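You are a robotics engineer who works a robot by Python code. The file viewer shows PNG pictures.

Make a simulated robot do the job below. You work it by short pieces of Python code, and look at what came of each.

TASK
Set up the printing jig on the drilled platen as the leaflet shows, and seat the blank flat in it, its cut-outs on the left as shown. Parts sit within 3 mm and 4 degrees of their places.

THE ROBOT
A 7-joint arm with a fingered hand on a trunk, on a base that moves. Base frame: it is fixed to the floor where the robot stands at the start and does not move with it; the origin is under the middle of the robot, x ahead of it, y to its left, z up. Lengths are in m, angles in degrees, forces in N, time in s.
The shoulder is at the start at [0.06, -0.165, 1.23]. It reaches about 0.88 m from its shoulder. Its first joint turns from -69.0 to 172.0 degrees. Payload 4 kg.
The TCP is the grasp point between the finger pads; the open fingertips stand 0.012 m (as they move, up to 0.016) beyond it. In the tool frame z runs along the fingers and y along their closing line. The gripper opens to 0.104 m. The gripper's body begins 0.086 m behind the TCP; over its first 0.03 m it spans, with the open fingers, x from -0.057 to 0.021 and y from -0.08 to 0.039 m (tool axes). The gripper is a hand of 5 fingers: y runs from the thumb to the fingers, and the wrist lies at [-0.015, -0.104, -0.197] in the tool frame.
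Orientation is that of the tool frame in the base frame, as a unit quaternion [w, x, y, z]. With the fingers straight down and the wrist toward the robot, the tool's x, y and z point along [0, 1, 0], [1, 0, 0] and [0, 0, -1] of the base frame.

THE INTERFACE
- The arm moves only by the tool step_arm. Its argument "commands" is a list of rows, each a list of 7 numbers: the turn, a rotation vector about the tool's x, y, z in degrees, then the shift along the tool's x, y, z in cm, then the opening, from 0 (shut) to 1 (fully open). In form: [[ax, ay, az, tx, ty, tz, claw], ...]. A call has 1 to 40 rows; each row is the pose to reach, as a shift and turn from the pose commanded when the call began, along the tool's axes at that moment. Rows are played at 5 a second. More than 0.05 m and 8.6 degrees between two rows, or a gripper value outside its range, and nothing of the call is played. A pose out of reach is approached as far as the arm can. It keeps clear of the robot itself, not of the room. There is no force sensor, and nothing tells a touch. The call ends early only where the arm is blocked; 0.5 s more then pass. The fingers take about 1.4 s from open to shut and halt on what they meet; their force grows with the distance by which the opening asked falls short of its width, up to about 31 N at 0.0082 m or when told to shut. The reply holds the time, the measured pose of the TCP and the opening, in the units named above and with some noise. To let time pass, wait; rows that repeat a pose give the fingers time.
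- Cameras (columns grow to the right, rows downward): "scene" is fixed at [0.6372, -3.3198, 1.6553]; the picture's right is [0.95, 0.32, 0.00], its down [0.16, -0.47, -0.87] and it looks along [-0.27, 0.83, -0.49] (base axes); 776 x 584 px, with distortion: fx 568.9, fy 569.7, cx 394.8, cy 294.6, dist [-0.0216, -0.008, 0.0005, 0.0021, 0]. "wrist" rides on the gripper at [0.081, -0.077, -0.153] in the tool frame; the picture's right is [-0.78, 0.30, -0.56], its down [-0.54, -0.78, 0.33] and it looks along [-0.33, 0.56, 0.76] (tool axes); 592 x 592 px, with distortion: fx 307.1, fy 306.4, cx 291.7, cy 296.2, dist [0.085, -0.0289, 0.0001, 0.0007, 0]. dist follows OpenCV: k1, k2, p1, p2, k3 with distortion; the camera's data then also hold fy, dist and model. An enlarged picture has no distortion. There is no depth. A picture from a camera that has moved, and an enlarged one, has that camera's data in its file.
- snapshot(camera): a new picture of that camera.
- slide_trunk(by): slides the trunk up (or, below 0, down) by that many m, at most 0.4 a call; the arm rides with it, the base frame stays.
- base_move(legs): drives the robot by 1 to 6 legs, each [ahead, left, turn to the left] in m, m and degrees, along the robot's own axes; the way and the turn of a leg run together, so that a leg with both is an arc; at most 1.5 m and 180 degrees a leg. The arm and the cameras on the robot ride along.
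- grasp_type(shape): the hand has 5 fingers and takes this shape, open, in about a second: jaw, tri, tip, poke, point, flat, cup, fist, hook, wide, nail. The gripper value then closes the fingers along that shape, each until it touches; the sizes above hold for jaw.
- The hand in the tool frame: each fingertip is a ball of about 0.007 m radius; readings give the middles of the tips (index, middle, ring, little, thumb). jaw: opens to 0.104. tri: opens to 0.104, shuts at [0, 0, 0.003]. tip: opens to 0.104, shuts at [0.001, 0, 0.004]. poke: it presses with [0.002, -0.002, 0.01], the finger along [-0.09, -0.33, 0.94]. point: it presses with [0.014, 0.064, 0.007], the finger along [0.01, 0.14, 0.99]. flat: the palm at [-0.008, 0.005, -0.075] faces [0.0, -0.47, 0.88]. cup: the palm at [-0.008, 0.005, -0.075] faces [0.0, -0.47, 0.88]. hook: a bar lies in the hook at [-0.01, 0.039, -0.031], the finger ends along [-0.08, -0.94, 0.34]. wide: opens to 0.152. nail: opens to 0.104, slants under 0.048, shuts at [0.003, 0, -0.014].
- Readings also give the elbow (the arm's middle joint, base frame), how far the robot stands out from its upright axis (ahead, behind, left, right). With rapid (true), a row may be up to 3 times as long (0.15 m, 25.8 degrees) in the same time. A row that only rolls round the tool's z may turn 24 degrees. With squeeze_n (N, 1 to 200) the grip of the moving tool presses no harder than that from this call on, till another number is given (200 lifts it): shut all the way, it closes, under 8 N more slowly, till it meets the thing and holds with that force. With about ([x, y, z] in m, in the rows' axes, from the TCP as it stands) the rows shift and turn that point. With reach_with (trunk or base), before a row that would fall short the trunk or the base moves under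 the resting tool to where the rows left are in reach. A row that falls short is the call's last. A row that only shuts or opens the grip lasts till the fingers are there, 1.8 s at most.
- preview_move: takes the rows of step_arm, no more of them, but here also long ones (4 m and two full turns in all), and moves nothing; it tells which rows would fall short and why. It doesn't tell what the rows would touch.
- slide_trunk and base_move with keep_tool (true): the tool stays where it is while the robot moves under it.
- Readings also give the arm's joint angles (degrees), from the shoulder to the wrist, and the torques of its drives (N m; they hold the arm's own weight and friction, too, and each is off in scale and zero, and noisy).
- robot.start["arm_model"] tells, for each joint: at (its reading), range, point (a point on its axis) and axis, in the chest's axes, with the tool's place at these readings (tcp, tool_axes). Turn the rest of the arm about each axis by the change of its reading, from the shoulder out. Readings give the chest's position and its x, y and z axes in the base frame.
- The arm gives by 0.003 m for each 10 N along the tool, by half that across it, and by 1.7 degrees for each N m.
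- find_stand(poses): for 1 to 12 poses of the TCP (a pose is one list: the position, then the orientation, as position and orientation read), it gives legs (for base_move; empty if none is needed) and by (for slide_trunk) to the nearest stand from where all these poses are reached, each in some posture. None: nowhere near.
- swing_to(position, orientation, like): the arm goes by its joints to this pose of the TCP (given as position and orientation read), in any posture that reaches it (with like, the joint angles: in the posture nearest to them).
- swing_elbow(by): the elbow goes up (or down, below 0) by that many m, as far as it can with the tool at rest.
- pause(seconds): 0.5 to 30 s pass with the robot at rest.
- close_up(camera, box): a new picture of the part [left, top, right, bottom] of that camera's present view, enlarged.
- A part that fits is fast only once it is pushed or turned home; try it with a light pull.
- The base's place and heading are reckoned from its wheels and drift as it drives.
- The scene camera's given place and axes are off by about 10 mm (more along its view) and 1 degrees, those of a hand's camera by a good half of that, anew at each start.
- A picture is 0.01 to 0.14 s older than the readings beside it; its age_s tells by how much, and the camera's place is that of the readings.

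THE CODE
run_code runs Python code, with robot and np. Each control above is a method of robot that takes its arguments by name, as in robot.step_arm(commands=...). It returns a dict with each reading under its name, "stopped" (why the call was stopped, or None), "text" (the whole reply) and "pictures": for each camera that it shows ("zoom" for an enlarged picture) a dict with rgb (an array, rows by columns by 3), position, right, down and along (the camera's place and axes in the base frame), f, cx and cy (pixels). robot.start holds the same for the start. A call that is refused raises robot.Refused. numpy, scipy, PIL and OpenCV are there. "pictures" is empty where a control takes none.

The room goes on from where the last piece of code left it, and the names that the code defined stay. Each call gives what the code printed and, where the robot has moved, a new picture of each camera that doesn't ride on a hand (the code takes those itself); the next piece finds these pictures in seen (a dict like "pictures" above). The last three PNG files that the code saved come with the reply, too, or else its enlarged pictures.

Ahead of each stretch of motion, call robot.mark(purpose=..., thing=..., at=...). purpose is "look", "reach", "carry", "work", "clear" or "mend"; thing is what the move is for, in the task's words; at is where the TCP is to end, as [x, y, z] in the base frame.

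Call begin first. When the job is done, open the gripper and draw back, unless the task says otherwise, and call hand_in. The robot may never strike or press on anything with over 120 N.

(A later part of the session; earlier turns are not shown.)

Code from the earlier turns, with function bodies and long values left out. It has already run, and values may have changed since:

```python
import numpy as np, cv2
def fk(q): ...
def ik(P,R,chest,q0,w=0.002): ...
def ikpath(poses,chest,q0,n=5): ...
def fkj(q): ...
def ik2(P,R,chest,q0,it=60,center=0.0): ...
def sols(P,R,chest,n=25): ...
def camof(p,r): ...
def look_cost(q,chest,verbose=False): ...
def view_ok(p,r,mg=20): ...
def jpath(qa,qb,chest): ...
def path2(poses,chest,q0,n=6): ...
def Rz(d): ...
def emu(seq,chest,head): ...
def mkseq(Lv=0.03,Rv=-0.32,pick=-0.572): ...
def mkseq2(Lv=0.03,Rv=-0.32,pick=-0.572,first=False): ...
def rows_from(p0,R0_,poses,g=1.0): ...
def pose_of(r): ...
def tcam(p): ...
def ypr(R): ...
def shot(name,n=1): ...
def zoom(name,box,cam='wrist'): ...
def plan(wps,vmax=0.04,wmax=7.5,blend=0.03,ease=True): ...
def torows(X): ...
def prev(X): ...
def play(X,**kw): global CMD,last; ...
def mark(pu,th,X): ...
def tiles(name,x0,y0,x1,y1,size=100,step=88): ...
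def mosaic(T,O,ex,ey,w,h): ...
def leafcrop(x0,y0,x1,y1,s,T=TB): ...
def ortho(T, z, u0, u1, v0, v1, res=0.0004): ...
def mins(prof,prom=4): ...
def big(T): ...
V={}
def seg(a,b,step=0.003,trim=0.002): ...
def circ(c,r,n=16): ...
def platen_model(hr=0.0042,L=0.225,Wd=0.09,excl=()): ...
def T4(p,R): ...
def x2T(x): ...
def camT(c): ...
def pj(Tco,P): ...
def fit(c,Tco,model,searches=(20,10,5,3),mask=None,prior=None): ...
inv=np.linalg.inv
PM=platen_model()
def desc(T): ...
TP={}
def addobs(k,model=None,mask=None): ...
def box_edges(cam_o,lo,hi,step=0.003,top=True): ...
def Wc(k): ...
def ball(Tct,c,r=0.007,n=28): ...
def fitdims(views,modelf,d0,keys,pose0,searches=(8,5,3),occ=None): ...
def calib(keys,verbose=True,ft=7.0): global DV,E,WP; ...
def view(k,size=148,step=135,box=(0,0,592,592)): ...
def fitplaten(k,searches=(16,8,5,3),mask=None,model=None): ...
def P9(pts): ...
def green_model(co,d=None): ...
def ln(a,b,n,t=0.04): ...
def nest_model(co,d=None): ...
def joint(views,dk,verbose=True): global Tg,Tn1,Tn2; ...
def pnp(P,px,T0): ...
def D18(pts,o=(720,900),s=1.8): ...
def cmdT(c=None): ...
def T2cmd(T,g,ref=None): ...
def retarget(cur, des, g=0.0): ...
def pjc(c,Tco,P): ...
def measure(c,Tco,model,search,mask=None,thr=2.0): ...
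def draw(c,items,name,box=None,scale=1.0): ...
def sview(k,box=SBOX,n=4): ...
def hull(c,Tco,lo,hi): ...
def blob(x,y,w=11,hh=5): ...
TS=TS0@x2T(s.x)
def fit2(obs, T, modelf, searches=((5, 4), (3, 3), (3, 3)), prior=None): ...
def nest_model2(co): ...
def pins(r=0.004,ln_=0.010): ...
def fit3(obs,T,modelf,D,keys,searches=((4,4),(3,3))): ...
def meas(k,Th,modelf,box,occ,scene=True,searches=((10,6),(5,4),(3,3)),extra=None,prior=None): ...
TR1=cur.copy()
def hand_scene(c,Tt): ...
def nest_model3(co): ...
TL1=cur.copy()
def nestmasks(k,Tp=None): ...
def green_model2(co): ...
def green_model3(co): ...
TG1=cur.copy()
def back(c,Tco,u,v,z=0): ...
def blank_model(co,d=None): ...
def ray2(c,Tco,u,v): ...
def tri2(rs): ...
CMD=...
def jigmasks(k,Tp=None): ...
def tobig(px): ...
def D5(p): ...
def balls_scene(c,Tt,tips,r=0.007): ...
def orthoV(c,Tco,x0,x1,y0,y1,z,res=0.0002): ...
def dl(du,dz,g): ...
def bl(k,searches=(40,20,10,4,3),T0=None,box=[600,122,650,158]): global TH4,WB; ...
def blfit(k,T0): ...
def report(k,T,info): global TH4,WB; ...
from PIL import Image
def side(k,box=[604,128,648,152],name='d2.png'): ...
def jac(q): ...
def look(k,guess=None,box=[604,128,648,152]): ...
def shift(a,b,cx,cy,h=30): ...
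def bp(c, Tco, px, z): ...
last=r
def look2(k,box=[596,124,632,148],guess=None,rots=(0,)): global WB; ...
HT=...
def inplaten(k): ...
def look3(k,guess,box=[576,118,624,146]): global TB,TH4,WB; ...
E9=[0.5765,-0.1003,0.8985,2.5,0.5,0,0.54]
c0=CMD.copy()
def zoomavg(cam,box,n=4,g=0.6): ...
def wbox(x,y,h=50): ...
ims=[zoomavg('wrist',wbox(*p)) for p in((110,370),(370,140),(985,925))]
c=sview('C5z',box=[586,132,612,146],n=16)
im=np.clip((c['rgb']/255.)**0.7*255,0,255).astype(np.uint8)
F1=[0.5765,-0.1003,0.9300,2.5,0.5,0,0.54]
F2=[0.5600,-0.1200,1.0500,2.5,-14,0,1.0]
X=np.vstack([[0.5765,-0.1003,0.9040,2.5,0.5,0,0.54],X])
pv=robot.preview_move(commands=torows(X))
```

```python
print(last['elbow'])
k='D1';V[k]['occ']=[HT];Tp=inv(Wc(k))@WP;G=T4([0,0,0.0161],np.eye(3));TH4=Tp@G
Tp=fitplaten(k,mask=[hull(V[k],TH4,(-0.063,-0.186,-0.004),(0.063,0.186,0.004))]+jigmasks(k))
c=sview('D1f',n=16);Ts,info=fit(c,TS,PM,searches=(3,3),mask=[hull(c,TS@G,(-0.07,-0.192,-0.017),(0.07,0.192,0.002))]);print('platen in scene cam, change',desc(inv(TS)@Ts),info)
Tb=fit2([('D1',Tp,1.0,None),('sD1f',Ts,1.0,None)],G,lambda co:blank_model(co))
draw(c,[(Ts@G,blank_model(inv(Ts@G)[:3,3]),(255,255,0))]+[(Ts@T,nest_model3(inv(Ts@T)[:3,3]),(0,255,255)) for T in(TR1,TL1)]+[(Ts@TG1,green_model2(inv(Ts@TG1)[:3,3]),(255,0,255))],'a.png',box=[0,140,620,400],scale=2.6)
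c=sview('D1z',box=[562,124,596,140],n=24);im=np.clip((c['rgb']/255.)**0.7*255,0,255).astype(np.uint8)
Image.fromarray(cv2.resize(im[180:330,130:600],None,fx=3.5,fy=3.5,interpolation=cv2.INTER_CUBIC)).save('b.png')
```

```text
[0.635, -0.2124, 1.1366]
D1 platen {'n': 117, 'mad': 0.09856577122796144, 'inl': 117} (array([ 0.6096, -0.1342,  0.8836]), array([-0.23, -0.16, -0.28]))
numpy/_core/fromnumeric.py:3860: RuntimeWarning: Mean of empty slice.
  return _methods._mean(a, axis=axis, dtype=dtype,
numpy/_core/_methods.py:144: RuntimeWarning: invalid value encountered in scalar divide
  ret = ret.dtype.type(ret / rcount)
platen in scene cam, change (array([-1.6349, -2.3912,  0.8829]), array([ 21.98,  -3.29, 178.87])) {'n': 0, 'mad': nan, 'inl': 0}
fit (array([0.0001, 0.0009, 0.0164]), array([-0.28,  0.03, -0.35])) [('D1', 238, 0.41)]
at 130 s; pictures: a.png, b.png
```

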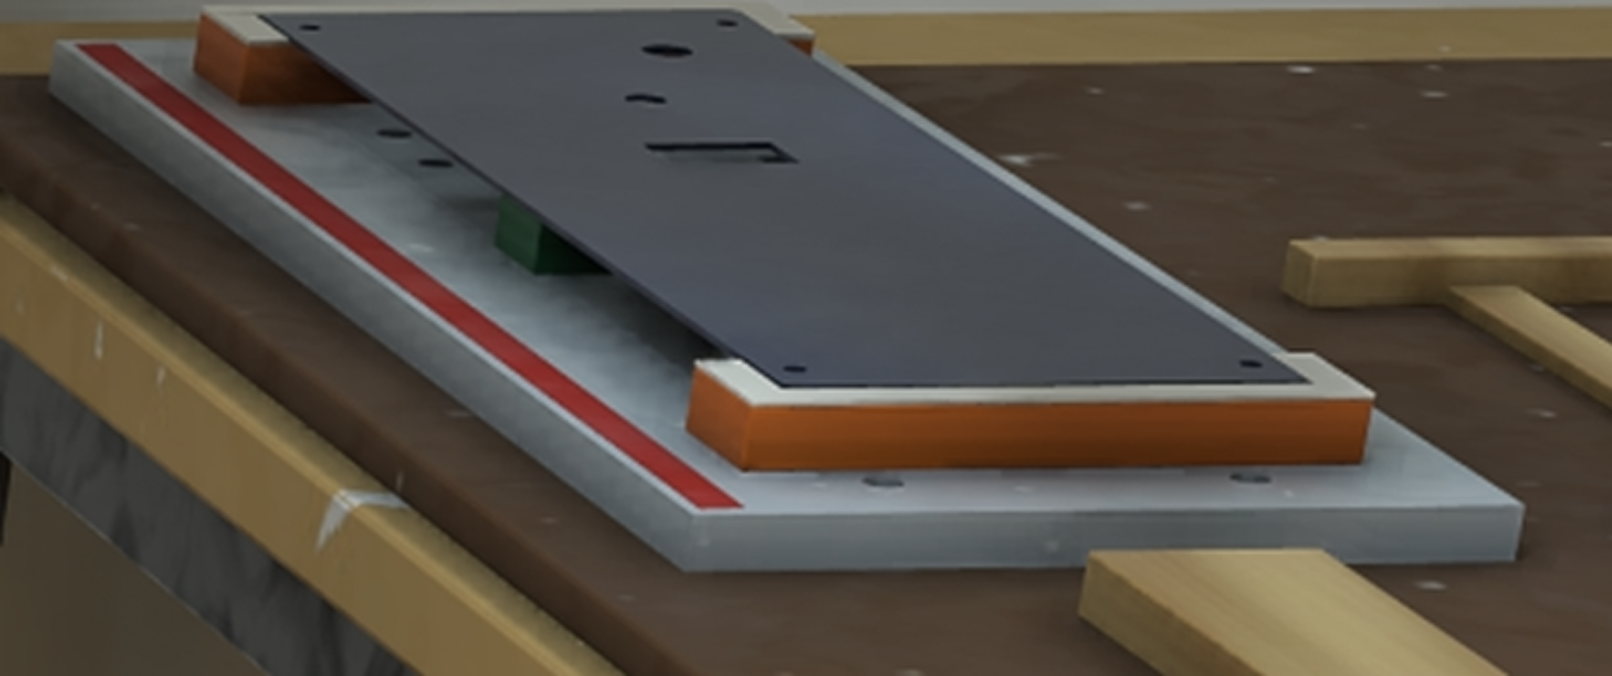

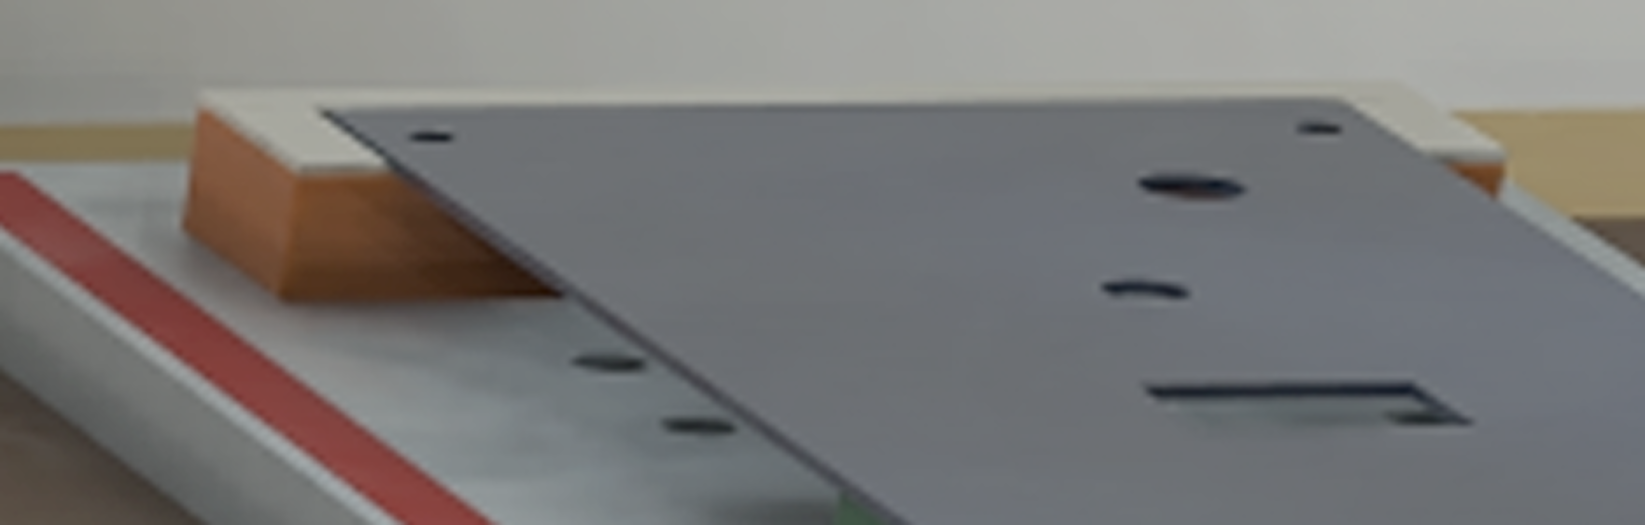

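```python
c=sview('D1f',n=16);print(desc(TS))
Ts0=inv(camT(c))@TS
Ts,info=fit(c,Ts0,PM,searches=(4,3,3),mask=[hull(c,Ts0@G,(-0.07,-0.192,-0.017),(0.07,0.192,0.002))]);print('platen change',desc(inv(Ts0)@Ts),info)
Ts=Ts0
Tb=fit2([('D1',TP['D1'],1.0,None),('sD1f',Ts,1.0,None)],G,lambda co:blank_model(co))
draw(c,[(Ts@G,blank_model(inv(Ts@G)[:3,3]),(255,255,0))]+[(Ts@T,nest_model3(inv(Ts@T)[:3,3]),(0,255,255)) for T in(TR1,TL1)]+[(Ts@TG1,green_model2(inv(Ts@TG1)[:3,3]),(255,0,255))],'a.png',box=[0,130,620,400],scale=2.6)
o=V['sW2'] if V['sW2']['rgb'].shape==c['rgb'].shape and abs(V['sW2']['f']-c['f'])<1 else V['sW']
print(o['f'],c['f'])
Image.fromarray(cv2.resize(np.vstack([o['rgb'][130:400,:620],c['rgb'][130:400,:620]]),None,fx=2,fy=2,interpolation=cv2.INTER_CUBIC)).save('b.png')
z=robot.close_up(camera='scene',box=[520,20,720,170])['pictures']['zoom']['rgb'];Image.fromarray(z).save('c.png')
```

```text
(array([ 1.096 , -0.8994,  3.2277]), array([ -1.26,  -2.36, 118.87]))
platen change (array([0., 0., 0.]), array([0., 0., 0.])) {'n': 0, 'mad': nan, 'inl': 0}
fit (array([0.0001, 0.0009, 0.0164]), array([-0.28,  0.03, -0.35])) [('D1', 238, 0.41)]
5466.6 5466.6
at 136 s; pictures: a.png, b.png, c.png
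```

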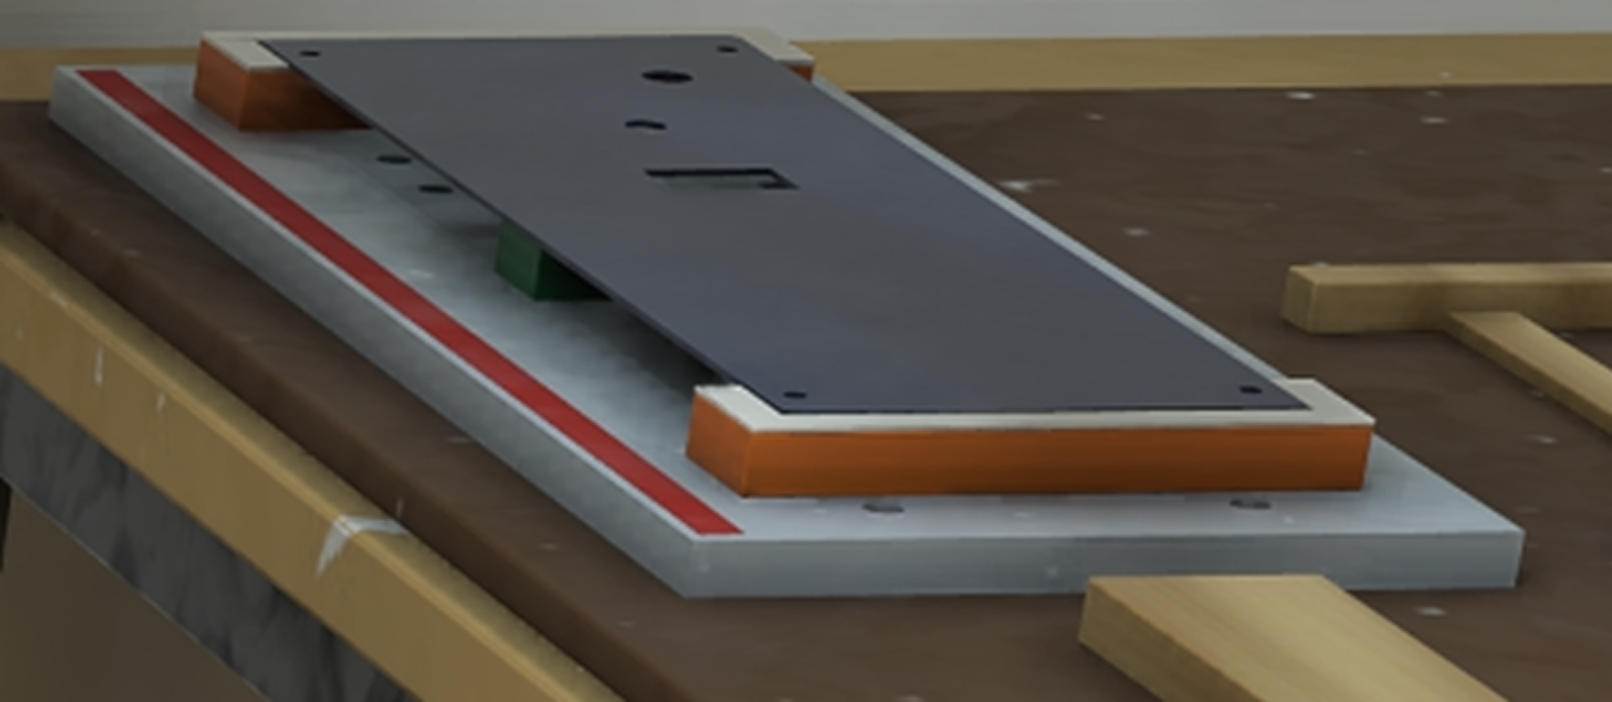

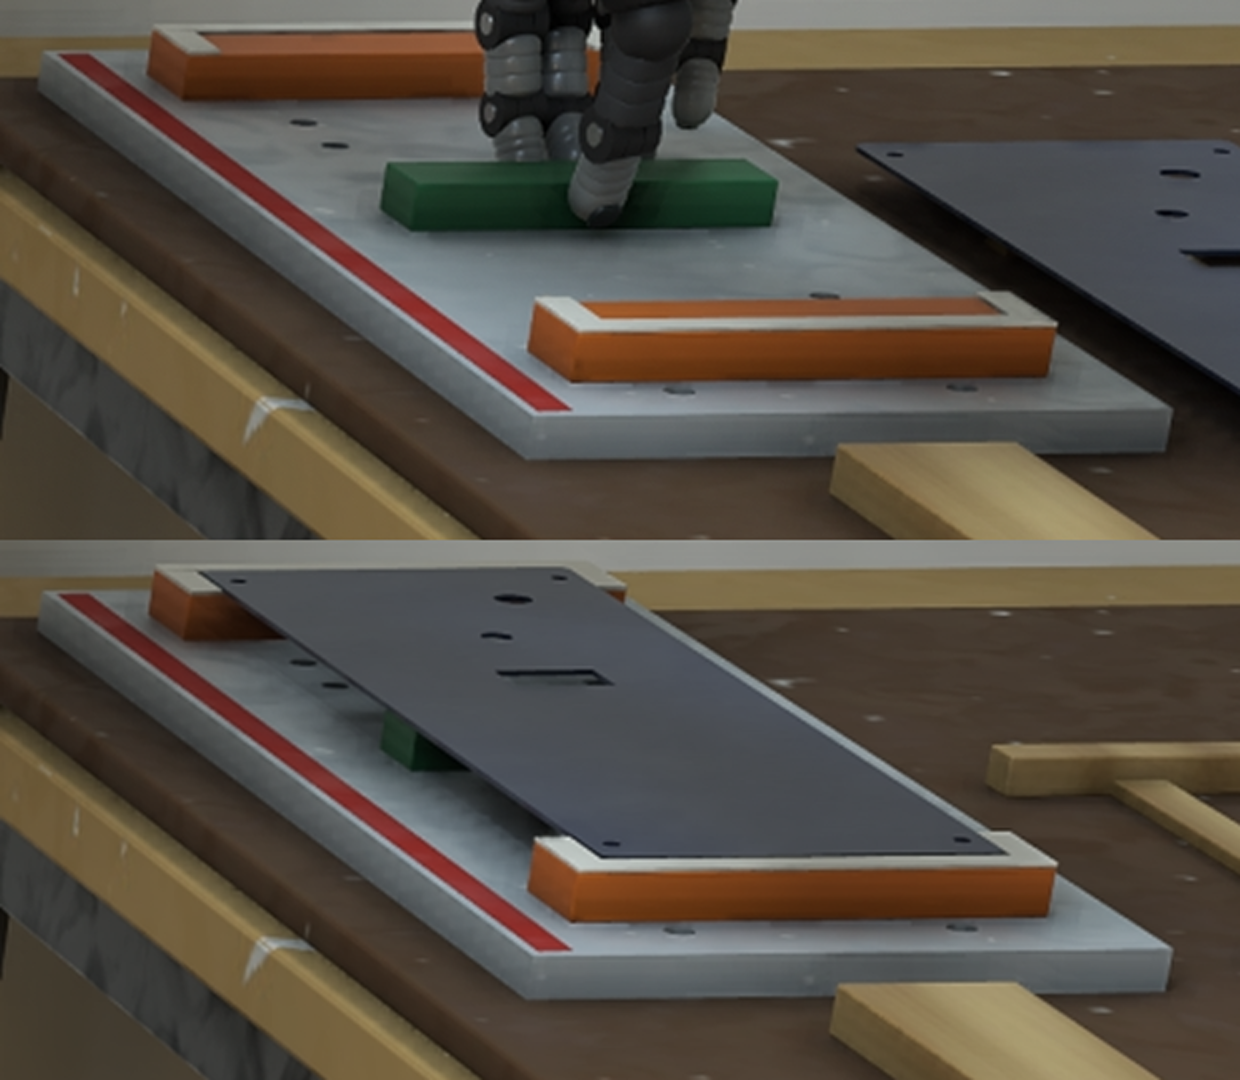

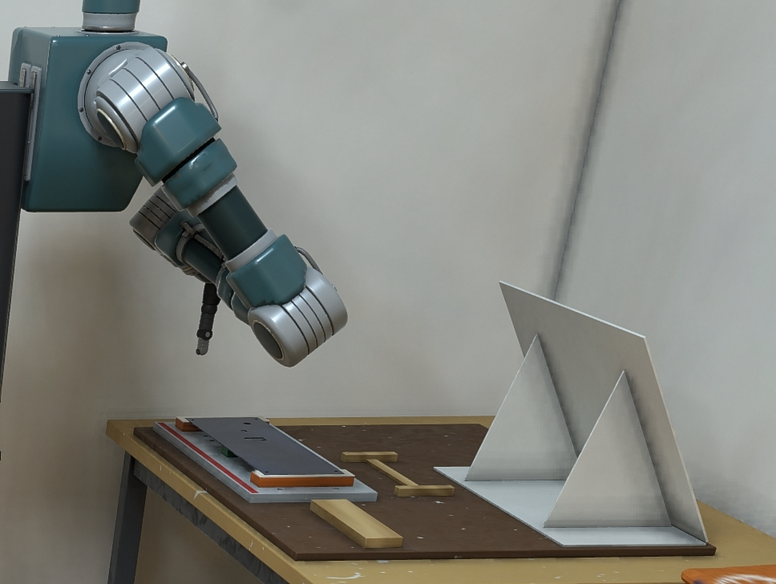

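```python
r=robot.pause(seconds=0.5);print(r['text'])
a=robot.snapshot(camera='wrist')['pictures']['wrist'];b=robot.snapshot(camera='wrist')['pictures']['wrist']
print(a['position'],b['position'],np.abs(a['rgb'].astype(int)-b['rgb']).mean())
Image.fromarray(b['rgb']).save('a.png')
```

```text
clock: 138.2
position: [0.5635, 0.1022, 1.0512]
orientation: [0.065, 0.533, 0.837, 0.103]
gripper_width: 0.0947
shape: tip
fingertips: [[-0.0001, 0.0549, 0.0028], [-0.0093, -0.0038, -0.0463], [-0.0254, -0.0071, -0.0561], [-0.0364, -0.0076, -0.0621], [-0.0002, -0.0591, 0.0017]]
joint angles: [40.2, 18.9, -95.5, 135.5, -14.2, -114.9, 87.1]
joint torques: [8.6, -1.71, 2.43, 5.14, -0.86, 0.04, -0.08]
elbow: [0.632, -0.2068, 1.1353]
trunk travel left (down, up): [-0.884, 0.026]
robot x, y, heading: [0.2824, -0.0756, 22.4]
stands out: [0.386, 0.24, 0.24, 0.326]
chest position: [0.289, -0.0747, 1.3877]
chest axes: [[0.9256, 0.3785, -0.0016], [-0.3785, 0.9256, 0.0014], [0.002, -0.0007, 1.0]]
[0.4294 0.1269 1.1801] [0.4294 0.1269 1.1801] 0.8628399303019235
at 138 s; pictures: scene, a.png
```

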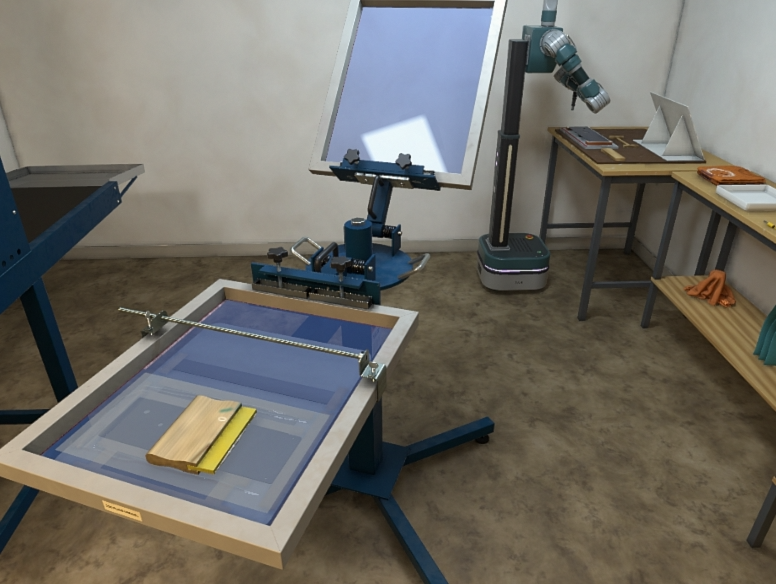

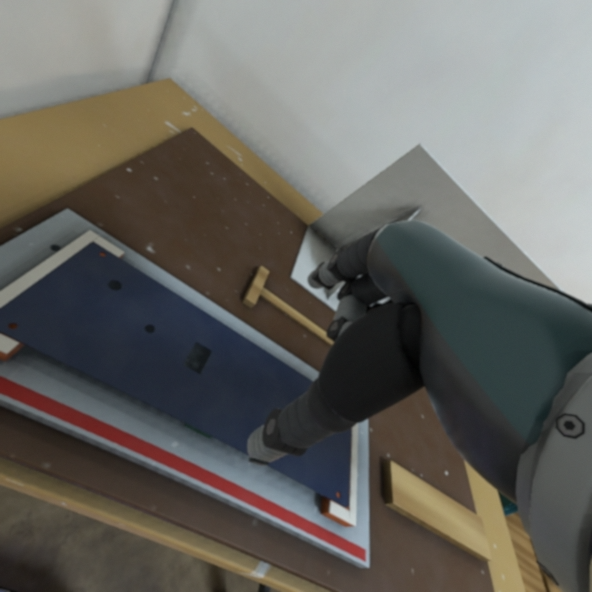

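Request:
hand_in()

```text
Handed in.
```

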